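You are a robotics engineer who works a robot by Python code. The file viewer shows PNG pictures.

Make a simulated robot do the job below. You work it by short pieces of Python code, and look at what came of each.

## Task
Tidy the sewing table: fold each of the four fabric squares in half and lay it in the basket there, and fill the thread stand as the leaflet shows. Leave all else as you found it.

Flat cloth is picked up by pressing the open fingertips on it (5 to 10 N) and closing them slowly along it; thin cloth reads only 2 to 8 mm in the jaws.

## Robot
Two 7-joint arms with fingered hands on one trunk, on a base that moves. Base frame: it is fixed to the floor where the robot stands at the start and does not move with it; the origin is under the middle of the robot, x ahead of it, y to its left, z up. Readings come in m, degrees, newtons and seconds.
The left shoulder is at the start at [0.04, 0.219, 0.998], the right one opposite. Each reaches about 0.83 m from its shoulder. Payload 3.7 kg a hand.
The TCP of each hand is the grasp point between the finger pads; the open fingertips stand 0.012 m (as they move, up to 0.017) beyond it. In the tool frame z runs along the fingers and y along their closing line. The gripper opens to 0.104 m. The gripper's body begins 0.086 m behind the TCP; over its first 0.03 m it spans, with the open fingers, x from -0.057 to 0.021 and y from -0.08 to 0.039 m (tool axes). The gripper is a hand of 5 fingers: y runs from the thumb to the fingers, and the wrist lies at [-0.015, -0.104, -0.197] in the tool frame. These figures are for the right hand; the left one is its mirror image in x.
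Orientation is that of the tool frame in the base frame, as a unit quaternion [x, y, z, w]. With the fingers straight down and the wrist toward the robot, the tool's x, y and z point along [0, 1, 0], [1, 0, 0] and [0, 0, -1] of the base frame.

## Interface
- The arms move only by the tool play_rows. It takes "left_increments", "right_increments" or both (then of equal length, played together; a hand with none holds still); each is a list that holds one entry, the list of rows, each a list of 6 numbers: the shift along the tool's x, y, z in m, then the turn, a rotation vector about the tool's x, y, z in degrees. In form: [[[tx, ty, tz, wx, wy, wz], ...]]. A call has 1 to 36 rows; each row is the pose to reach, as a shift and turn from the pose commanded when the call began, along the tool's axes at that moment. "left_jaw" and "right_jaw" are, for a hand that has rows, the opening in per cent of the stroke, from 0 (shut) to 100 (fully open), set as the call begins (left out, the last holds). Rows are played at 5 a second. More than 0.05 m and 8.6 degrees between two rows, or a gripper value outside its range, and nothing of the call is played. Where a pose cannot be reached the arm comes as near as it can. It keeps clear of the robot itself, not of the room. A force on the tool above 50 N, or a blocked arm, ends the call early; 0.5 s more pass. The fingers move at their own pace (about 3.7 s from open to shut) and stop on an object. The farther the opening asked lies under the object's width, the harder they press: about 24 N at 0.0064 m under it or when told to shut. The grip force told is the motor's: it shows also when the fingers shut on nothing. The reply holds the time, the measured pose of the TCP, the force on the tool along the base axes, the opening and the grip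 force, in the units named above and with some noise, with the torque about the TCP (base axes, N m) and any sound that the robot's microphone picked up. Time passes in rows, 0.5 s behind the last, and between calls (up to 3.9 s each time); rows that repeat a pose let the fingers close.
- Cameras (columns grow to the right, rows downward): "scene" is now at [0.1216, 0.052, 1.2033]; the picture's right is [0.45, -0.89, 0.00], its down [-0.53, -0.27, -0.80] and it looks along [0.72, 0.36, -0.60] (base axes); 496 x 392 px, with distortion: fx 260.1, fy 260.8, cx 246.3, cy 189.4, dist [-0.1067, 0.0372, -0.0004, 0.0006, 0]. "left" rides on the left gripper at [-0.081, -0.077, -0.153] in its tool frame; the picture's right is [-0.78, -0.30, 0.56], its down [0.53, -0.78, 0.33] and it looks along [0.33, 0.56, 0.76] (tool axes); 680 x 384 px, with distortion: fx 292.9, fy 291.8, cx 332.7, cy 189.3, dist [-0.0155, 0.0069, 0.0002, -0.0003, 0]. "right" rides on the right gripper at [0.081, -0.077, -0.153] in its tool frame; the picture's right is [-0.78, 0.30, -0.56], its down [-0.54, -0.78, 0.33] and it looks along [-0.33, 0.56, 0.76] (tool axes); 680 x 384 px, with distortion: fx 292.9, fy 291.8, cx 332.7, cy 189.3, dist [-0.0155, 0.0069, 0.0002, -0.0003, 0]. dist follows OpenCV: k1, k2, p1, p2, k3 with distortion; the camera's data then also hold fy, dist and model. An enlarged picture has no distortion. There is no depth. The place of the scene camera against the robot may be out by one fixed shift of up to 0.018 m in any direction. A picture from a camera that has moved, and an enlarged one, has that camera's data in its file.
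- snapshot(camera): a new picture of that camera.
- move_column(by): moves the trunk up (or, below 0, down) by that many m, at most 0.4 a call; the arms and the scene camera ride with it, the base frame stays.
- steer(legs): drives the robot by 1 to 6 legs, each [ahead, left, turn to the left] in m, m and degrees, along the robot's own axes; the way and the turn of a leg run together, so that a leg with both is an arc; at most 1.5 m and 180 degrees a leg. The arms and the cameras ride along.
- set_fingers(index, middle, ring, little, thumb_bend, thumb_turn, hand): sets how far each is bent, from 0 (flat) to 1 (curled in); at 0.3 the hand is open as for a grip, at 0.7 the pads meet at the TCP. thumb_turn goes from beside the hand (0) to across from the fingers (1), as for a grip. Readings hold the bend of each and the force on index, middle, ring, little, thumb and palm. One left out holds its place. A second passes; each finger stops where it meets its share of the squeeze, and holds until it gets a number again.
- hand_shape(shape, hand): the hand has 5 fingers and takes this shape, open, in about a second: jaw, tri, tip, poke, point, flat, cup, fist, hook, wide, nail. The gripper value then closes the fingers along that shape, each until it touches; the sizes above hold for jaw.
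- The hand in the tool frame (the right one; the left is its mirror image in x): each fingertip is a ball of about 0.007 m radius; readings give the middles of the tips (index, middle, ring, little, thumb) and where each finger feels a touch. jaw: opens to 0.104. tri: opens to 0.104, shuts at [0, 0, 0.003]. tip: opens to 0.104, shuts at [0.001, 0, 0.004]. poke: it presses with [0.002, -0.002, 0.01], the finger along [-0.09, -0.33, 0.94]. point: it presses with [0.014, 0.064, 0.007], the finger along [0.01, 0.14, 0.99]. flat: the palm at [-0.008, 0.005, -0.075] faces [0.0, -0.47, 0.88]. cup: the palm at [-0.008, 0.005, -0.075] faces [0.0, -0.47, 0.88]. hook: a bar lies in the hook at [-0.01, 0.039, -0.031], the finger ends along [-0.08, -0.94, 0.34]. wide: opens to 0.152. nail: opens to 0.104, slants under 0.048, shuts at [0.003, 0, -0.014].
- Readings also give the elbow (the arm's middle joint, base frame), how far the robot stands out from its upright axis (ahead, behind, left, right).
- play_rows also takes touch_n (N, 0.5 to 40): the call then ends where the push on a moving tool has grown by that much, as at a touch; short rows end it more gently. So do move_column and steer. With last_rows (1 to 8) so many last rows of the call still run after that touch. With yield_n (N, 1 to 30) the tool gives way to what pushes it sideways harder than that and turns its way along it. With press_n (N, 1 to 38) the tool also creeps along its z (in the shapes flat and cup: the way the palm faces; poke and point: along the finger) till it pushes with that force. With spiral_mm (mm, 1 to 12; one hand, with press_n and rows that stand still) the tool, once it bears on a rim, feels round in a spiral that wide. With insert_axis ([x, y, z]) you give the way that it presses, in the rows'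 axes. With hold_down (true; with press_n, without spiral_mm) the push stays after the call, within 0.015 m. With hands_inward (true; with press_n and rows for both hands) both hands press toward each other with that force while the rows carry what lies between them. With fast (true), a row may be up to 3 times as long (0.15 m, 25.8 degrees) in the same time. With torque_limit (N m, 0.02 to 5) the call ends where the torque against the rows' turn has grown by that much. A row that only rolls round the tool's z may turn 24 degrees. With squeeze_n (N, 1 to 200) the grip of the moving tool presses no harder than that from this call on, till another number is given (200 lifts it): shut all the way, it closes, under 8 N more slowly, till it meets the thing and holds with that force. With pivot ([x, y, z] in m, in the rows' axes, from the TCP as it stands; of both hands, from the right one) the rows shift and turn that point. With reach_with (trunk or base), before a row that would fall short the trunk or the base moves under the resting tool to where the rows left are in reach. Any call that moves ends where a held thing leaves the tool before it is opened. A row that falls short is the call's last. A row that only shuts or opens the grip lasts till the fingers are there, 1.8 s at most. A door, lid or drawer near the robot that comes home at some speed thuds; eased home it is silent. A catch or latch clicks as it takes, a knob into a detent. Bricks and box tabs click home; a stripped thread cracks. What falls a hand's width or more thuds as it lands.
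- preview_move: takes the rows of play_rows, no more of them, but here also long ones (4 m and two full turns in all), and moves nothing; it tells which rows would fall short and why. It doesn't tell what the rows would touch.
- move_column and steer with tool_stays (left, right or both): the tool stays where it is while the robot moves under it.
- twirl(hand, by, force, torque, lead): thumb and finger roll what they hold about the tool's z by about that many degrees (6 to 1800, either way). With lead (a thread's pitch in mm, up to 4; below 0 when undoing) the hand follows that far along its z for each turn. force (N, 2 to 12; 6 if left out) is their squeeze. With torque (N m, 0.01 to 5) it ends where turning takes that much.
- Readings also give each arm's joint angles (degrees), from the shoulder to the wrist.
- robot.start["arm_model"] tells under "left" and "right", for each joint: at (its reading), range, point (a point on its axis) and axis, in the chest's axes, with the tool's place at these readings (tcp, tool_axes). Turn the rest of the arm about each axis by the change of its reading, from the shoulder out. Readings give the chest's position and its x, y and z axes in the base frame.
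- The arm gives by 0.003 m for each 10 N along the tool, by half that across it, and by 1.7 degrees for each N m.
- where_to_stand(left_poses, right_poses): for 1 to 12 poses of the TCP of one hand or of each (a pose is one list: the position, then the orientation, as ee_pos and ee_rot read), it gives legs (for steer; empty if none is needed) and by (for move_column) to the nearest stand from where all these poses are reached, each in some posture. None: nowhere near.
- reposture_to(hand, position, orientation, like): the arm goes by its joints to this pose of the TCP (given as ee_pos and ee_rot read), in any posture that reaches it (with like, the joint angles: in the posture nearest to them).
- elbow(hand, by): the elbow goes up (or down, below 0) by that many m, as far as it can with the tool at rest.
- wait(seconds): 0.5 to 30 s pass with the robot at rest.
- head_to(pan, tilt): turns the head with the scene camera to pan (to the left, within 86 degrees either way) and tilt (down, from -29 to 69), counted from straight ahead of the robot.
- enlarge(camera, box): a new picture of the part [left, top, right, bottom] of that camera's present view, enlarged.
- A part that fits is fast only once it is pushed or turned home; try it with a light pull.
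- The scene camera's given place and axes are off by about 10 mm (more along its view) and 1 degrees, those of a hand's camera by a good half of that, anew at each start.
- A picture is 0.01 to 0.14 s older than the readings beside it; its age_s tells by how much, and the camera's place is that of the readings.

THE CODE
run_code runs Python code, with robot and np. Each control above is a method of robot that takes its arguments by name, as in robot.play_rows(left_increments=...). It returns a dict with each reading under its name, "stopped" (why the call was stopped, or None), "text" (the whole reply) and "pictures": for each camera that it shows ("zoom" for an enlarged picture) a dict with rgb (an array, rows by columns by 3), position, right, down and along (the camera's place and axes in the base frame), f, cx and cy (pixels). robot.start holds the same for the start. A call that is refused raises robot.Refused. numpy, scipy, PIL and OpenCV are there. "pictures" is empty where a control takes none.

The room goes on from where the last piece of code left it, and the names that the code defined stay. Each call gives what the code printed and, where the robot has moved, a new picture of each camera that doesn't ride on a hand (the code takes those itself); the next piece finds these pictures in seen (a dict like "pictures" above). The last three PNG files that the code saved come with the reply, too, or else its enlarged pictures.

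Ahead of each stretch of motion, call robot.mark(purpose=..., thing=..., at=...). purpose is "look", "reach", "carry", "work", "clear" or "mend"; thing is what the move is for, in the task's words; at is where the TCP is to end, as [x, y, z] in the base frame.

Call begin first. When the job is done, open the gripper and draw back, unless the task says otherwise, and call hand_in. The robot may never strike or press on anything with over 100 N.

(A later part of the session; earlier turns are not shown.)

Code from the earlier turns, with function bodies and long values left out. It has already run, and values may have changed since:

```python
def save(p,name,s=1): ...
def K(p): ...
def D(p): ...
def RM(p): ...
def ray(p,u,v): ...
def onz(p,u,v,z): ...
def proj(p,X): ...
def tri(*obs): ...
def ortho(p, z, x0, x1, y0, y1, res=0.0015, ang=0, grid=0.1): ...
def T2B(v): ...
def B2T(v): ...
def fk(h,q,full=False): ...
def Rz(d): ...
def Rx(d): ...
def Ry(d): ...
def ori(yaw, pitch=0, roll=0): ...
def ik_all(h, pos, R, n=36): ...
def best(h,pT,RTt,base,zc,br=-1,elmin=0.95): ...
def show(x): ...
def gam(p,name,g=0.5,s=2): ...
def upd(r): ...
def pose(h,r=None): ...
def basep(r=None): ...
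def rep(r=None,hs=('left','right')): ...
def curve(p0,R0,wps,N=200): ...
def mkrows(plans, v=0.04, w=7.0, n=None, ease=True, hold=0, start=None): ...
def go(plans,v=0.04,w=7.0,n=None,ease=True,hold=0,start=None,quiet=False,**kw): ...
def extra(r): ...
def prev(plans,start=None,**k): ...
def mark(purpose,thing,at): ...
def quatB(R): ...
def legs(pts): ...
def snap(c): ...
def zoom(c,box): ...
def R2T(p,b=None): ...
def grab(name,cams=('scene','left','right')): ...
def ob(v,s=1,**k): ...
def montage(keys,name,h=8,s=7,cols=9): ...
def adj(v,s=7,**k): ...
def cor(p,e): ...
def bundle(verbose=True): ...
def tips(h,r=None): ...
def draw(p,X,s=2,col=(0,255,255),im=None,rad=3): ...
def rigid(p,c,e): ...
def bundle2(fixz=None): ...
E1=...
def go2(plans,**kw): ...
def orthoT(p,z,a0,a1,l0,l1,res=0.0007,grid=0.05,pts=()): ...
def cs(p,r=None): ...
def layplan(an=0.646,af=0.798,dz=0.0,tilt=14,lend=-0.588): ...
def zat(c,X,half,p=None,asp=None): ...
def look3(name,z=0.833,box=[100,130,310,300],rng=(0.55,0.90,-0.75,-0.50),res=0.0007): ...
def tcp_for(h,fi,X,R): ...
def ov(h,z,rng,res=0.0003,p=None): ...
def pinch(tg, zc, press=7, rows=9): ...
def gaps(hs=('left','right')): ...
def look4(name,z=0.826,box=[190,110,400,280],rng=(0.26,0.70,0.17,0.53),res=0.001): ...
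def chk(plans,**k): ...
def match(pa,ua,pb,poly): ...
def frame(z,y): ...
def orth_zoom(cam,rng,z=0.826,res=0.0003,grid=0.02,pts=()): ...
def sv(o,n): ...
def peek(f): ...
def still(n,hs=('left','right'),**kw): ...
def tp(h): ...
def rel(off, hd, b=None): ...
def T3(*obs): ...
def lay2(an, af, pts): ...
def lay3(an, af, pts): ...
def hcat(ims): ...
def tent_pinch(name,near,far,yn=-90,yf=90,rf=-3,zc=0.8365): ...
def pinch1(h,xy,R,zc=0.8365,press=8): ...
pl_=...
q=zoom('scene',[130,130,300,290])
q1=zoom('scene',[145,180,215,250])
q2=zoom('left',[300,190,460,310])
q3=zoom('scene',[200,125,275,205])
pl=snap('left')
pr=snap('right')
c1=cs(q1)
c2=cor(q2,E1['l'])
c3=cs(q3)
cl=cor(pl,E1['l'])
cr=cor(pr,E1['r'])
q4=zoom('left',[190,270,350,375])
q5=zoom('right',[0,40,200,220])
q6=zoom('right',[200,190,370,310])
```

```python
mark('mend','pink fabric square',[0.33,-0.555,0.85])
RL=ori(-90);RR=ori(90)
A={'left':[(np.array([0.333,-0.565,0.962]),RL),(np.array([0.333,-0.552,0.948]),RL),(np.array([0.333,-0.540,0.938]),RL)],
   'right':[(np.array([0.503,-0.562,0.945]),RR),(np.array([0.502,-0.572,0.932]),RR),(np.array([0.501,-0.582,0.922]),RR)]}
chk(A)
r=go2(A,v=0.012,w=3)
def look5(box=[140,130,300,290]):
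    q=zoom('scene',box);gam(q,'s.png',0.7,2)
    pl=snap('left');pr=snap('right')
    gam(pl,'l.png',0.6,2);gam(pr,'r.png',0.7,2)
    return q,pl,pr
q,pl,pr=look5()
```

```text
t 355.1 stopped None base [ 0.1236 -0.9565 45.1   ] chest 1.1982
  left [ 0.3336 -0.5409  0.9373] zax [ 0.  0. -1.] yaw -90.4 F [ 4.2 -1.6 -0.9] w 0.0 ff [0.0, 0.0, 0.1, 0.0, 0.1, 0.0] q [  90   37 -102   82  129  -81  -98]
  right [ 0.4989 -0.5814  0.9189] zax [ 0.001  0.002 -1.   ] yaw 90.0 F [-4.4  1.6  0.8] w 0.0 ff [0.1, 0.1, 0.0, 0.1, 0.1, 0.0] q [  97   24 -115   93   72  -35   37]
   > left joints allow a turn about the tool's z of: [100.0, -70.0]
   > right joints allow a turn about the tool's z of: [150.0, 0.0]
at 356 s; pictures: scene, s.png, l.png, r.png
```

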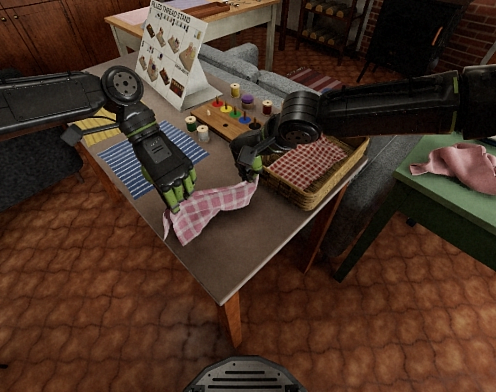

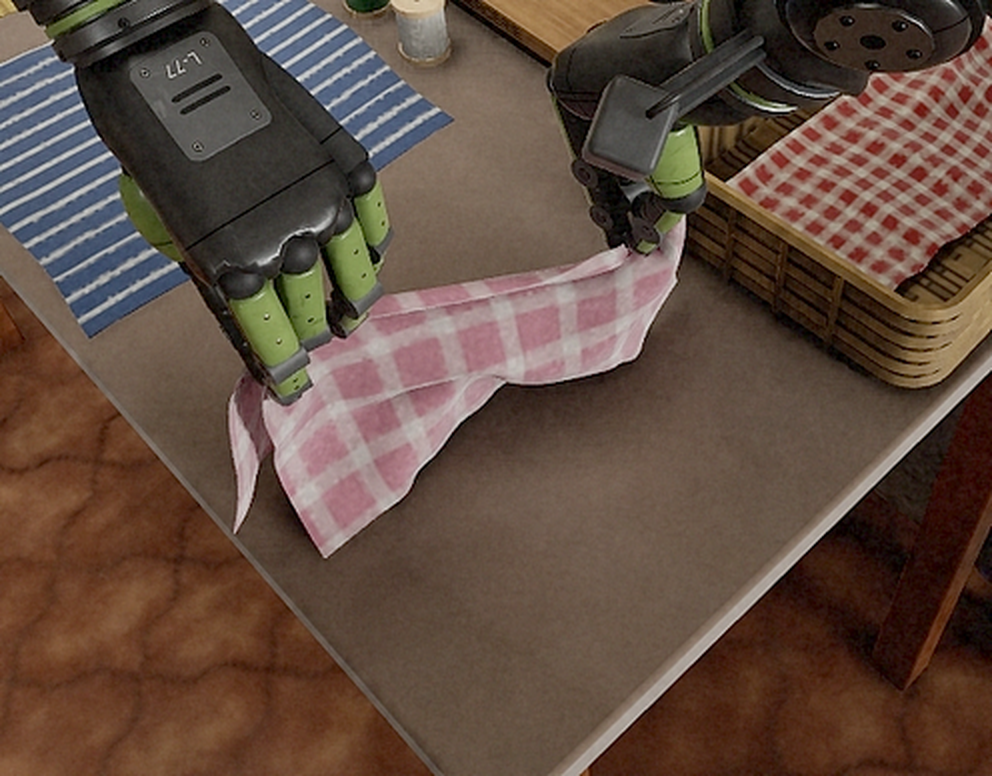

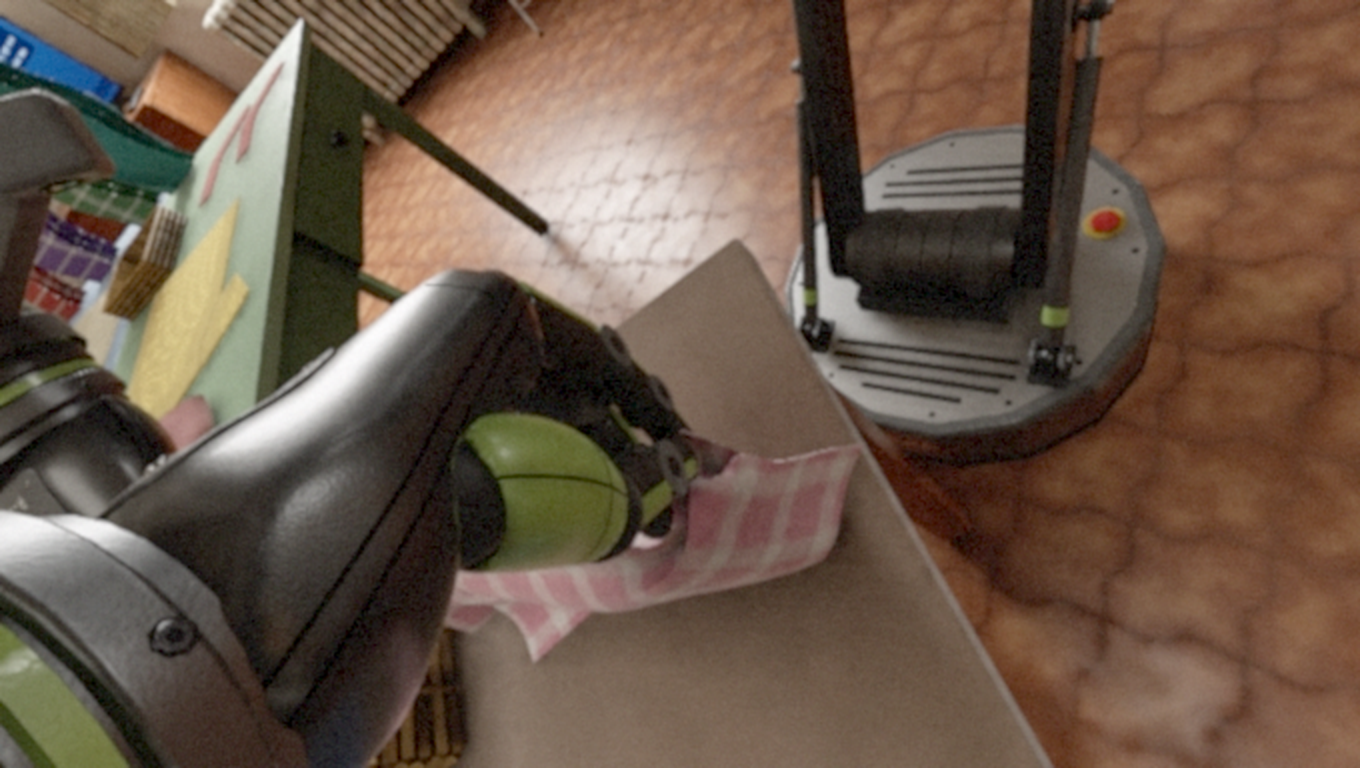

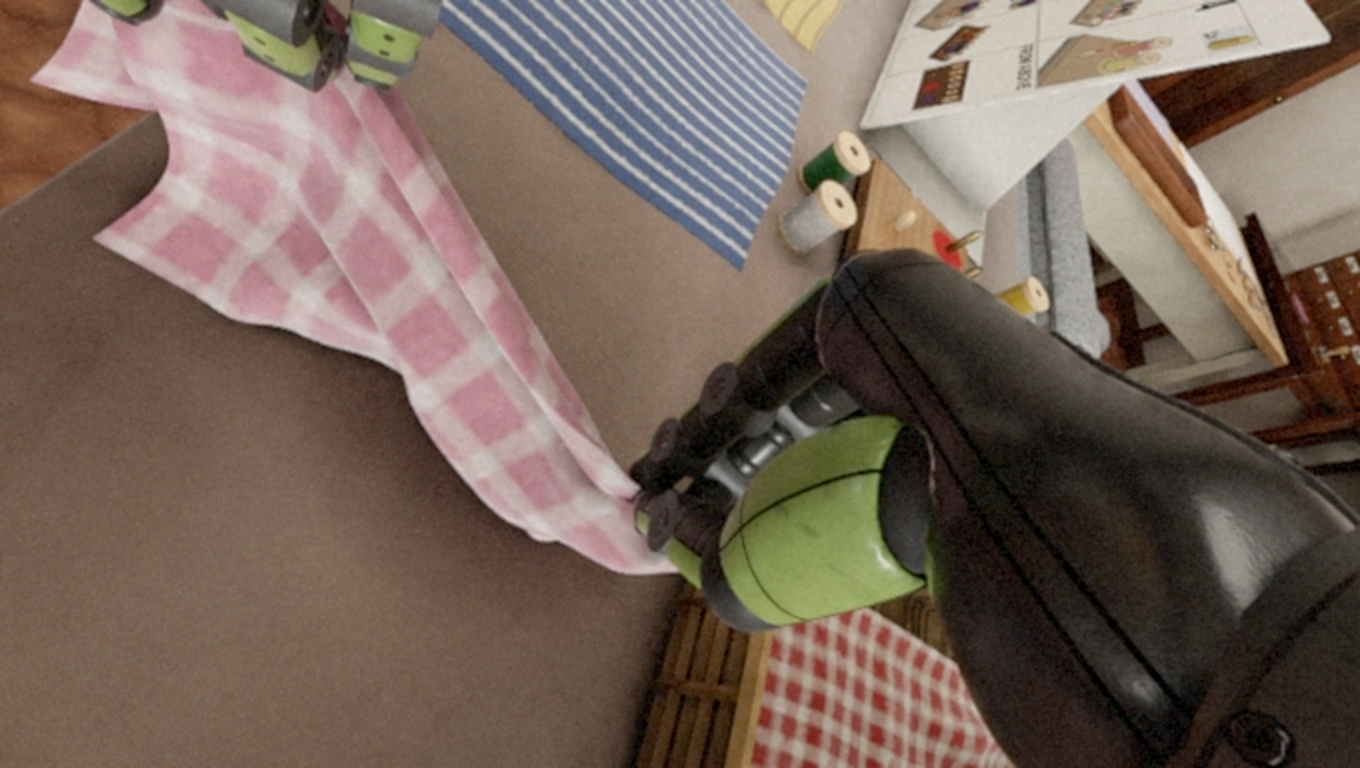

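```python
A={'left':[(np.array([0.337,-0.555,0.925]),RL),(np.array([0.338,-0.570,0.905]),RL)],
   'right':[(np.array([0.499,-0.566,0.912]),RR),(np.array([0.499,-0.553,0.898]),RR)]}
chk(A)
r=go2(A,v=0.01,w=3)
q,pl,pr=look5()
```

```text
t 361.3 stopped None base [ 0.1236 -0.9565 45.1   ] chest 1.1977
  left [ 0.337  -0.5701  0.9045] zax [ 0.001  0.002 -1.   ] yaw -90.3 F [0.7 0.  0. ] w 0.0 ff [0.0, 0.0, 0.1, 0.0, 0.0, 0.1] q [  88   35 -104   86  127  -74  -95]
  right [ 0.4988 -0.5528  0.8945] zax [ 0.004 -0.002 -1.   ] yaw 90.0 F [-0.6  0.3  0.2] w 0.0 ff [0.1, 0.1, 0.1, 0.1, 0.0, 0.0] q [  93   18 -114   85   74  -34   34]
   > left joints allow a turn about the tool's z of: [110.0, -60.0]
   > right joints allow a turn about the tool's z of: [100.0, 0.0]
at 361 s; pictures: scene, s.png, l.png, r.png
```

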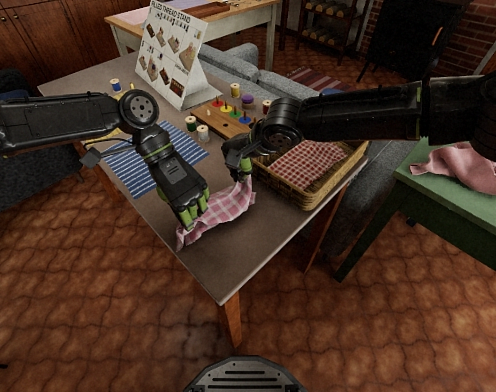

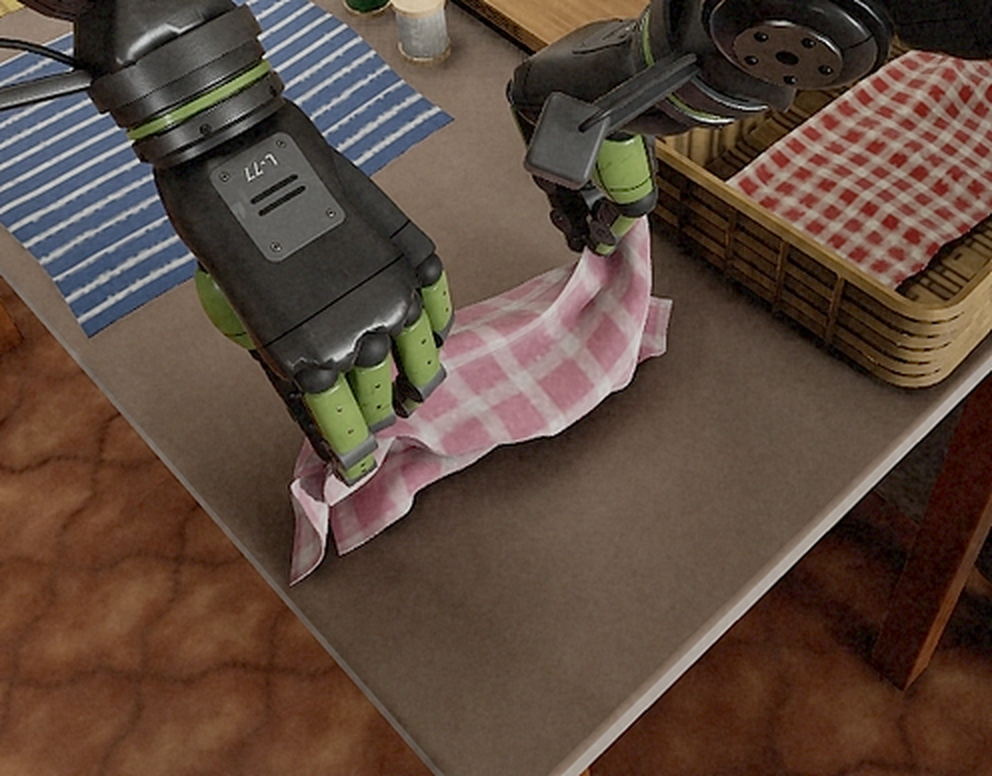

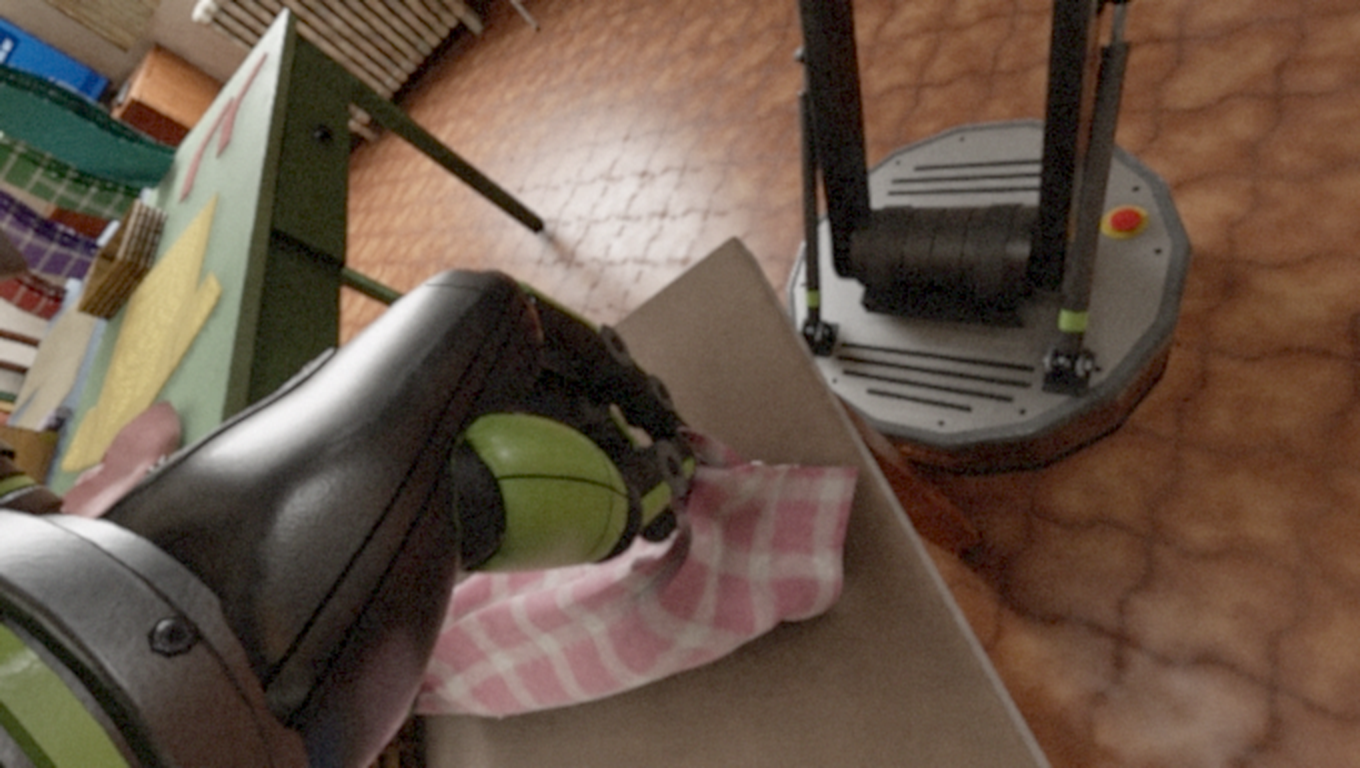

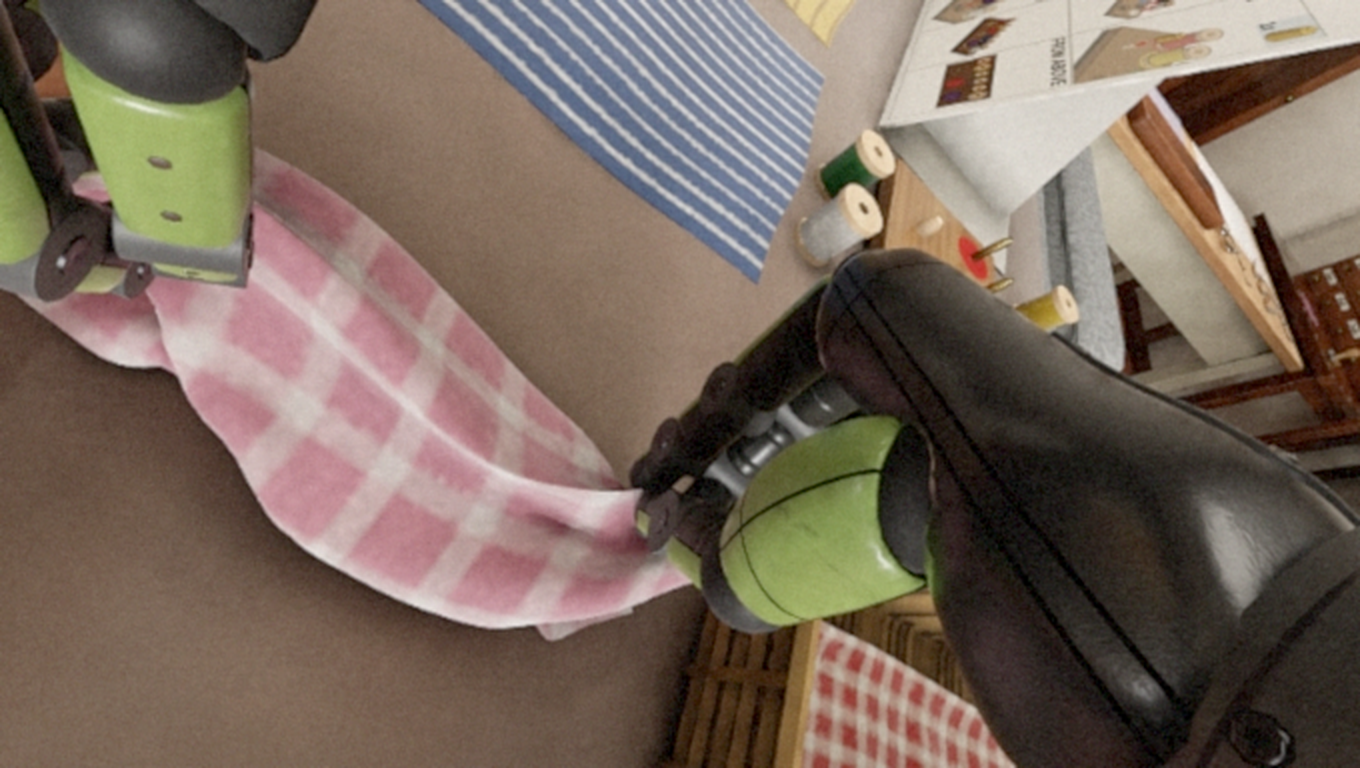

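```python
A={'left':[(np.array([0.337,-0.56,0.95]),RL),(np.array([0.337,-0.535,0.985]),RL)],
   'right':[(np.array([0.503,-0.55,0.95]),RR),(np.array([0.505,-0.535,0.985]),RR)]}
chk(A)
r=go2(A,v=0.02,w=3,hold=3)
gaps()
q,pl,pr=look5([130,120,290,280])
```

```text
t 363.4 stopped None base [ 0.1236 -0.9565 45.1   ] chest 1.1981
  left [ 0.3371 -0.5351  0.985 ] zax [-0.002  0.001 -1.   ] yaw -90.2 F [ 0.8 -0.  -0.4] w 0.0 ff [0.1, 0.0, 0.0, 0.0, 0.0, 0.0] q [  95   37 -100   81  132  -85  -95]
  right [ 0.5044 -0.5343  0.981 ] zax [ 0.005 -0.003 -1.   ] yaw 89.9 F [-1.2  0.1  0.2] w 0.0 ff [0.1, 0.0, 0.0, 0.0, 0.0, 0.1] q [ 101   18 -110   82   88  -40   25]
   > left joints allow a turn about the tool's z of: [100.0, -260.0]
   > right joints allow a turn about the tool's z of: [120.0, -70.0]
left gaps [0.0113 0.0213] [[-0.0051, 0.0176, 0.004], [0.0097, -0.0078, -0.0001], [-0.005, 0.0076, -0.0013]] [0.1, 0.0, 0.0, 0.0, 0.0, 0.0]
right gaps [0.0104 0.0152] [[0.0065, -0.0005, 0.0031], [-0.0121, -0.0025, 0.0021], [0.0014, -0.0092, 0.0005]] [0.1, 0.0, 0.0, 0.0, 0.0, 0.1]
at 364 s; pictures: scene, s.png, l.png, r.png
```

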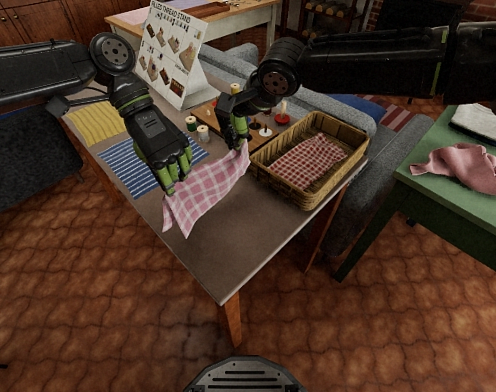

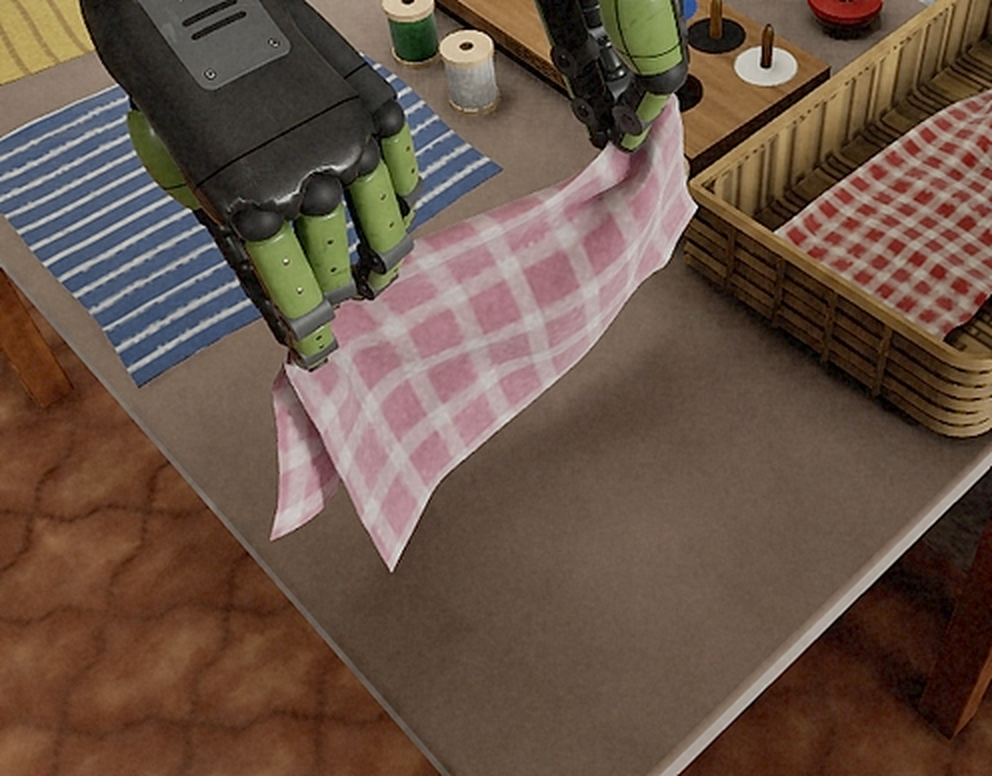

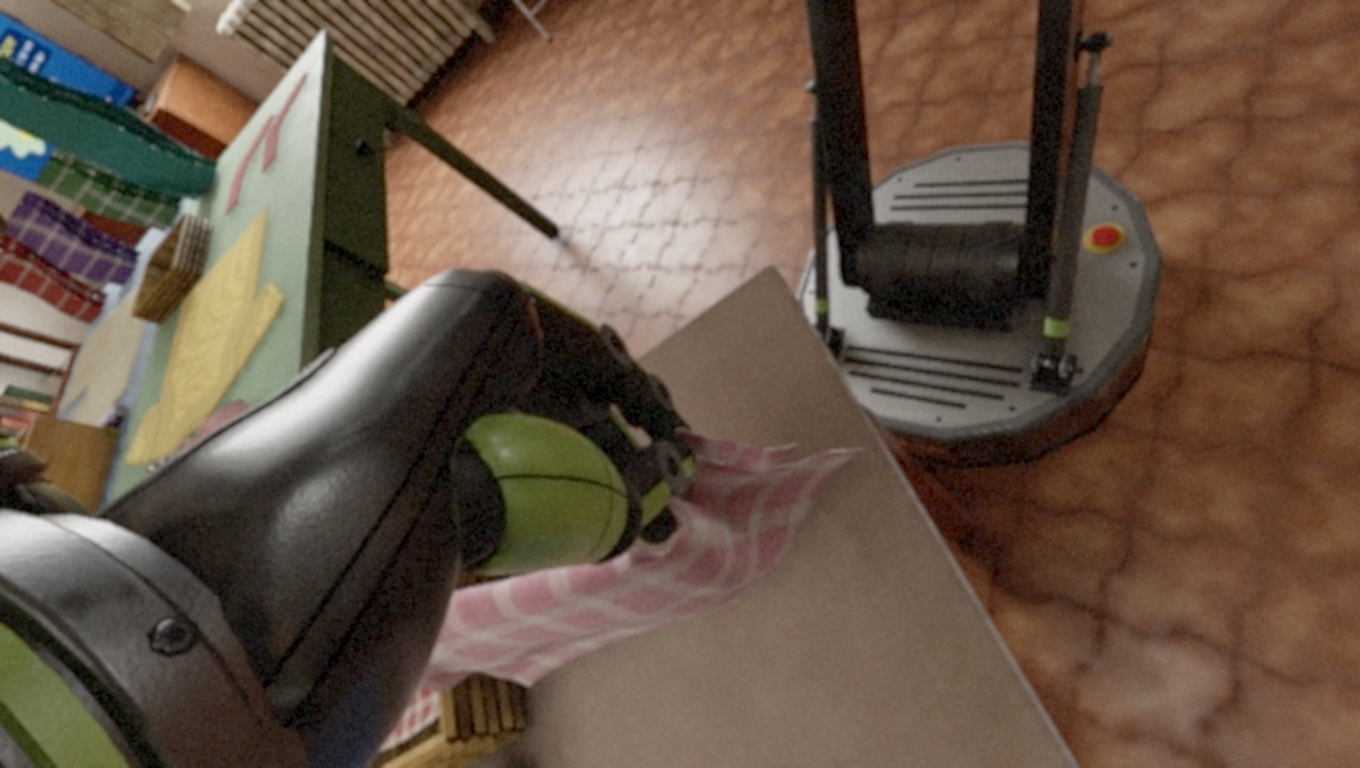

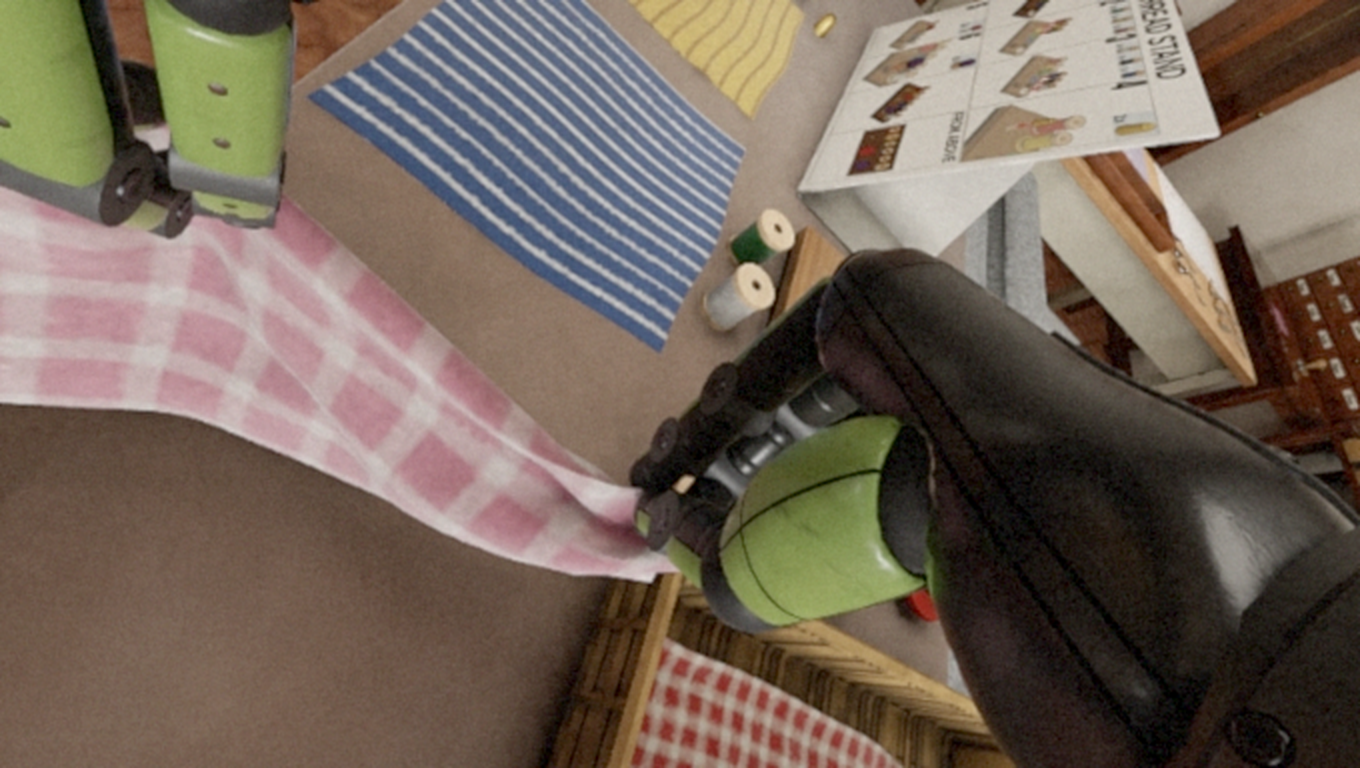

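```python
cq=cs(q);cl=cor(pl,E1['l']);cr=cor(pr,E1['r'])
print('near L',T3((cq,270/2,541/2),(cl,865/2,450/2)))
print('near R',T3((cq,392/2,573/2),(cl,797/2,443/2)))
print('far R',T3((cq,697/2,208/2),(cr,652/2,582/2)),T3((cq,670/2,260/2),(cr,652/2,582/2)))
for z in (0.86,0.87,0.88): print(z,B2T(onz(cl,529/2,686/2,z)))
q4=zoom('left',[170,270,330,375]);gam(q4,'l.png',0.6,2)
q3=zoom('scene',[205,125,275,195]);gam(q3,'s2.png',0.6,2)
```

```text
near L (array([ 0.2878, -0.5473,  0.8891]), [0.0031, 0.0031])
near R (array([ 0.3206, -0.5794,  0.8587]), [0.002, 0.002])
far R (array([ 0.557 , -0.5392,  0.8943]), [0.0007, 0.0007]) (array([ 0.5673, -0.5242,  0.8485]), [0.0149, 0.0149])
0.86 [ 0.5313 -0.5342  0.86  ]
0.87 [ 0.5215 -0.5315  0.87  ]
0.88 [ 0.5118 -0.5287  0.88  ]
at 364 s; pictures: l.png, s2.png
```

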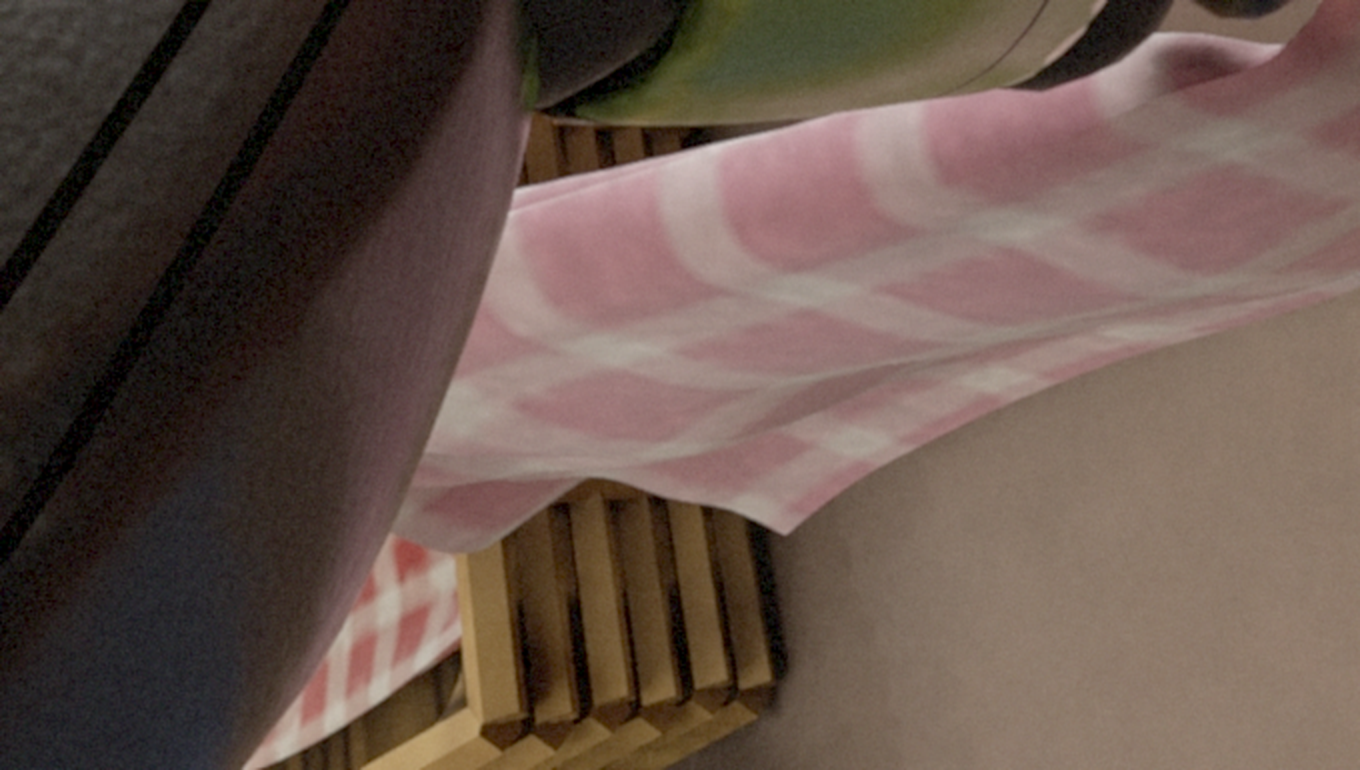

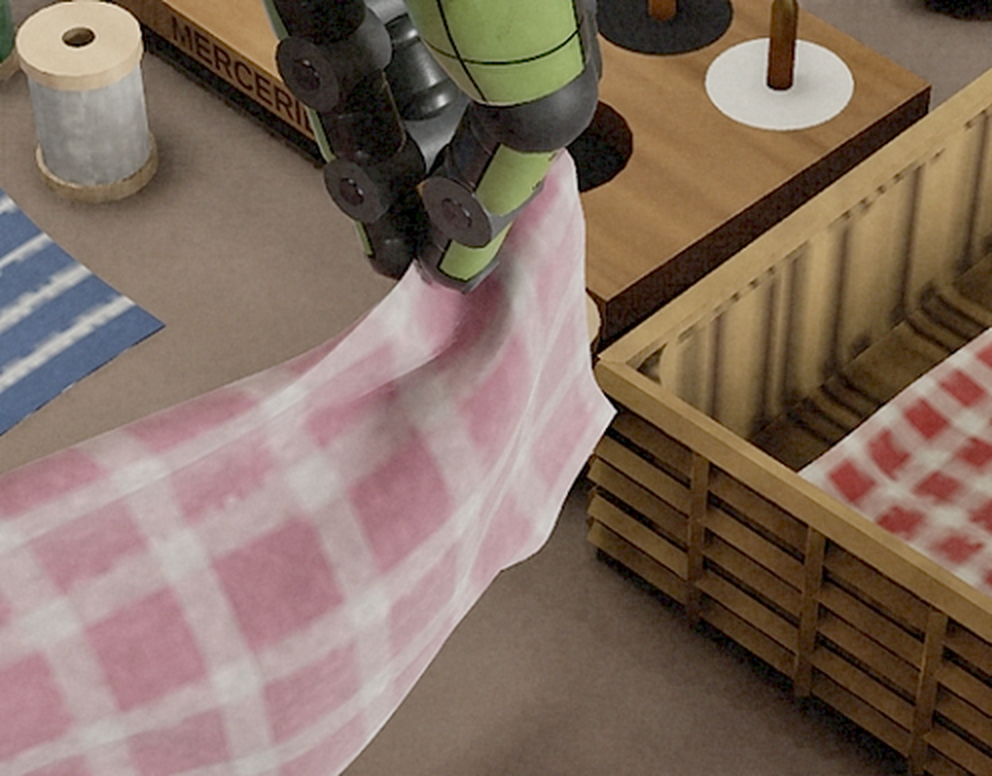

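```python
A={'left':[(np.array([0.340,-0.505,0.972]),ori(-86)),(np.array([0.340,-0.510,0.952]),ori(-86)),(np.array([0.340,-0.545,0.942]),ori(-88)),(np.array([0.340,-0.590,0.933]),RL)],
   'right':[(np.array([0.506,-0.515,0.975]),RR),(np.array([0.506,-0.515,0.965]),RR),(np.array([0.506,-0.54,0.960]),RR),(np.array([0.504,-0.565,0.952]),RR)]}
chk(A)
r=go2(A,v=0.012,w=3)
q,pl,pr=look5([140,130,300,290])
```

```text
t 367.1 stopped None base [ 0.1236 -0.9565 45.1   ] chest 1.1984
  left [ 0.3393 -0.5902  0.9325] zax [-0.004  0.002 -1.   ] yaw -89.7 F [ 0.5 -0.4  0. ] w 0.0 ff [0.0, 0.0, 0.0, 0.1, 0.0, 0.0] q [  91   35 -103   90  128  -74  -90]
  right [ 0.504  -0.5655  0.9521] zax [-0.003  0.004 -1.   ] yaw 90.0 F [-0.6  0.1  0.1] w 0.0 ff [0.0, 0.1, 0.0, 0.1, 0.1, 0.1] q [ 100   22 -113   90   80  -37   32]
   > left joints allow a turn about the tool's z of: [110.0, -60.0]
   > right joints allow a turn about the tool's z of: [110.0, -90.0]
at 367 s; pictures: scene, s.png, l.png, r.png
```

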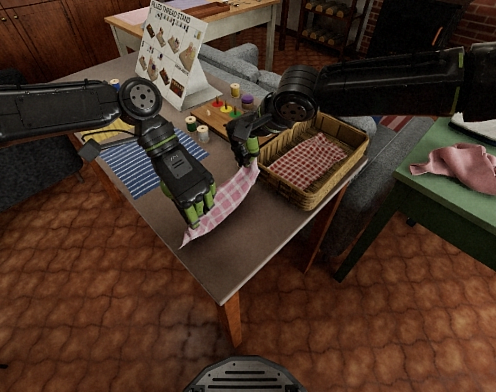

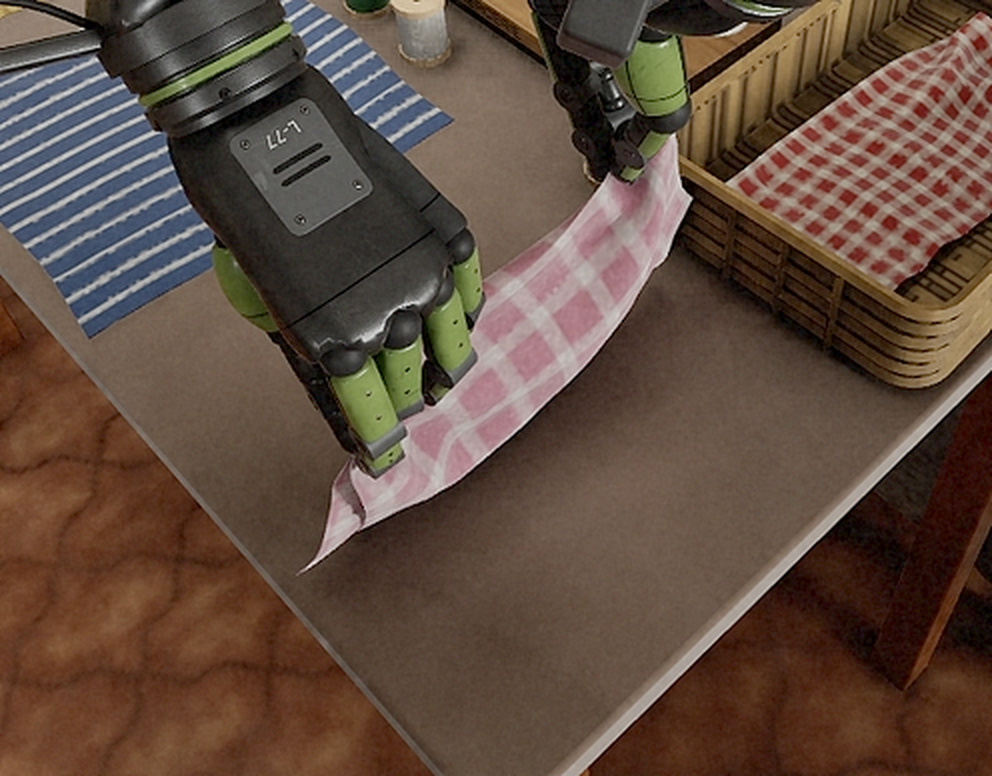

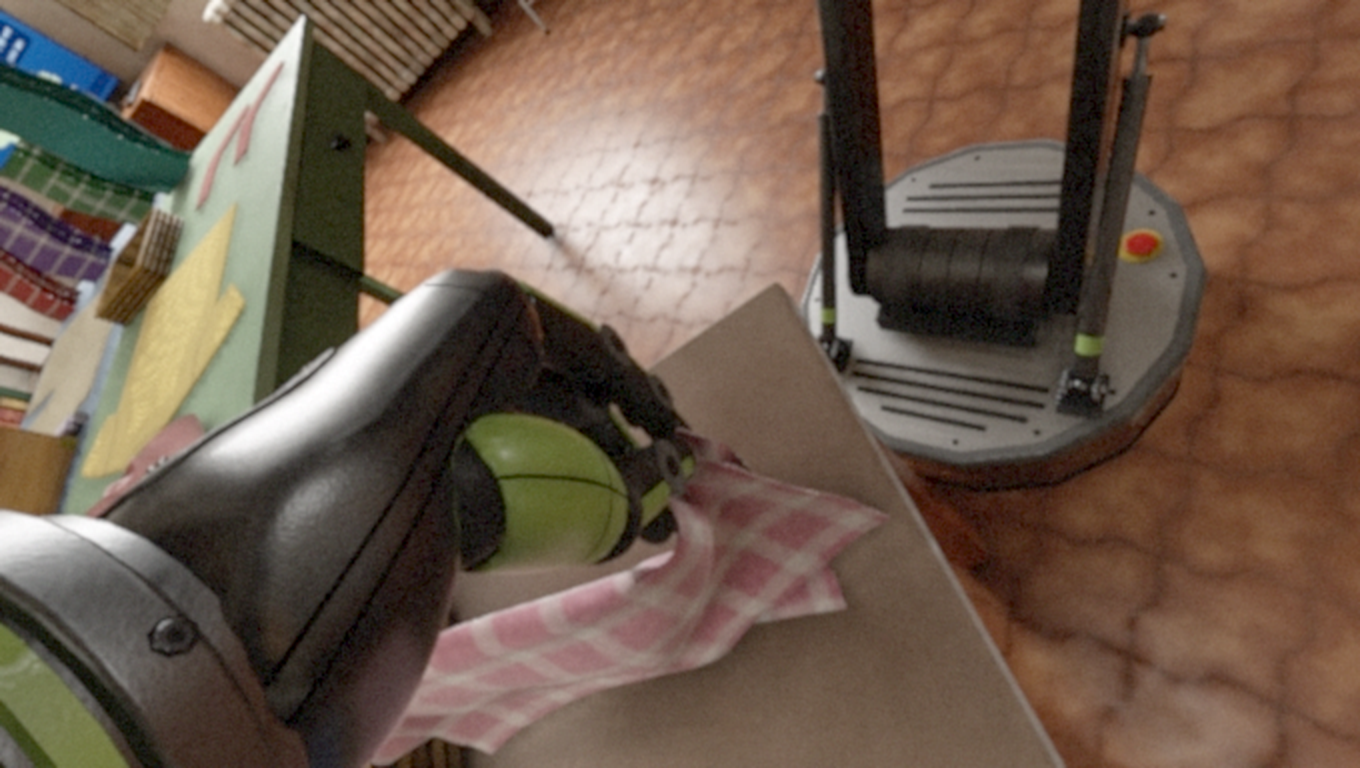

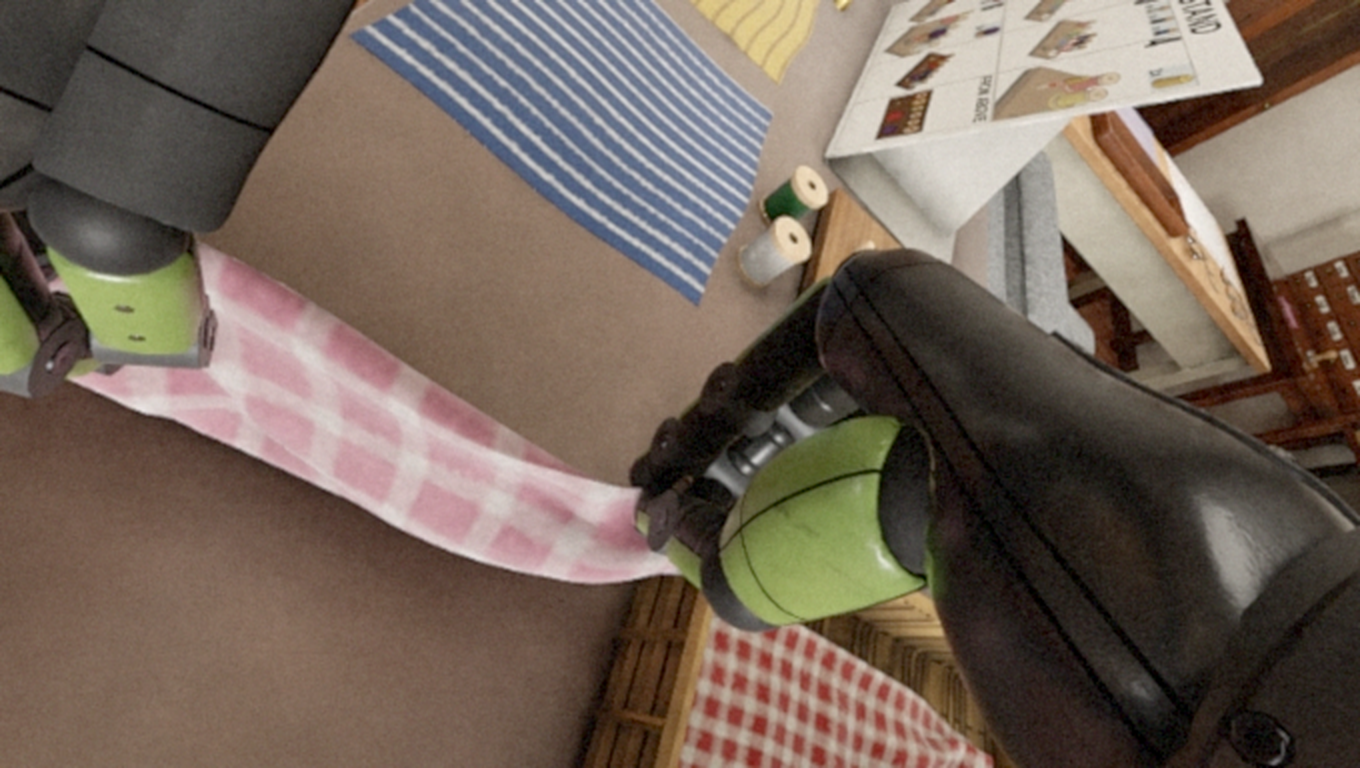

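```python
cq=cs(q);cl=cor(pl,E1['l']);cr=cor(pr,E1['r'])
print('near top',T3((cq,297/2,574/2),(cl,890/2,517/2)))
print('near low',B2T(onz(cl,847/2,609/2,0.826)))
for z in (0.826,0.835,0.845): print('far L',z,B2T(onz(cl,490/2,755/2,z)))
print('far R',[B2T(onz(cq,692/2,200/2,z)) for z in (0.86,0.87)])
q4=zoom('left',[280,200,470,340]);gam(q4,'l.png',0.6,2)
```

```text
near top (array([ 0.2954, -0.5734,  0.838 ]), [0.0024, 0.0024])
near low [ 0.3337 -0.5512  0.826 ]
far L 0.826 [ 0.5514 -0.5594  0.826 ]
far L 0.835 [ 0.5413 -0.5578  0.835 ]
far L 0.845 [ 0.5302 -0.5561  0.845 ]
far R [array([ 0.5756, -0.5545,  0.86  ]), array([ 0.5683, -0.5608,  0.87  ])]
at 367 s; pictures: l.png
```

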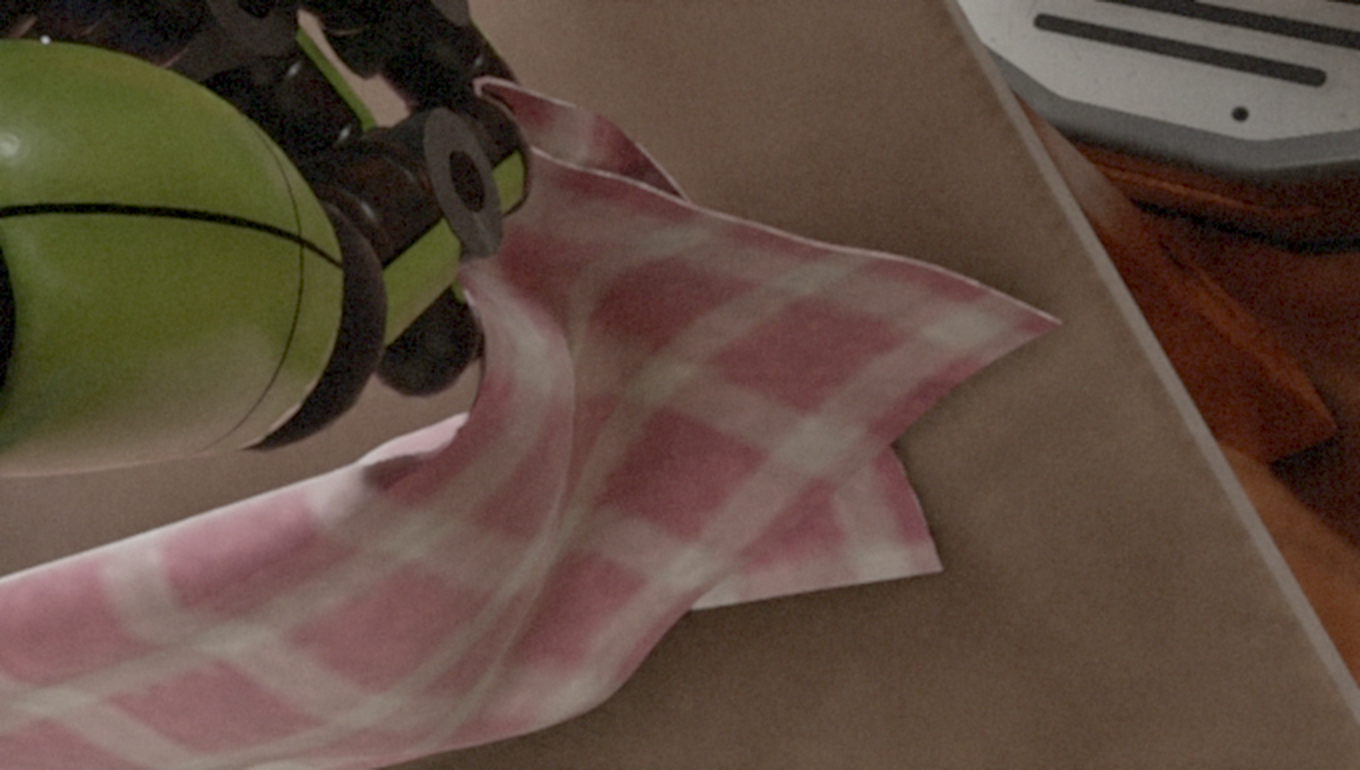

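```python
A={'left':[(np.array([0.285,-0.582,0.934]),RL)],'right':[(np.array([0.452,-0.565,0.954]),RR)]}
B={'left':[(np.array([0.315,-0.570,0.928]),RL),(np.array([0.340,-0.562,0.920]),RL)],'right':[(np.array([0.482,-0.56,0.950]),RR),(np.array([0.508,-0.560,0.940]),RR)]}
chk(A)
r=go2(A,v=0.015,w=3)
pl=snap('left');cl=cor(pl,E1['l'])
o=orth_zoom('left',(0.24,0.58,-0.68,-0.48),res=0.0004,grid=0.05);sv(o,'o.png')
q=zoom('scene',[140,150,300,310]);gam(q,'s.png',0.7,2)
```

```text
t 369.0 stopped None base [ 0.1236 -0.9565 45.1   ] chest 1.1994
  left [ 0.284  -0.5814  0.9339] zax [-0.002  0.001 -1.   ] yaw -90.1 F [ 0.9 -0.  -0.3] w 0.0 ff [0.0, 0.0, 0.1, 0.0, 0.0, 0.0] q [  92   45 -105  100  127  -74  -91]
  right [ 0.4519 -0.5656  0.9548] zax [-0.003  0.004 -1.   ] yaw 90.0 F [-0.4 -0.1  0. ] w 0.0 ff [0.1, 0.0, 0.0, 0.1, 0.0, 0.0] q [ 101   19 -112   96   72  -40   45]
   > left joints allow a turn about the tool's z of: [120.0, -210.0]
   > right joints allow a turn about the tool's z of: [140.0, -110.0]
at 369 s; pictures: scene, o.png, s.png
```

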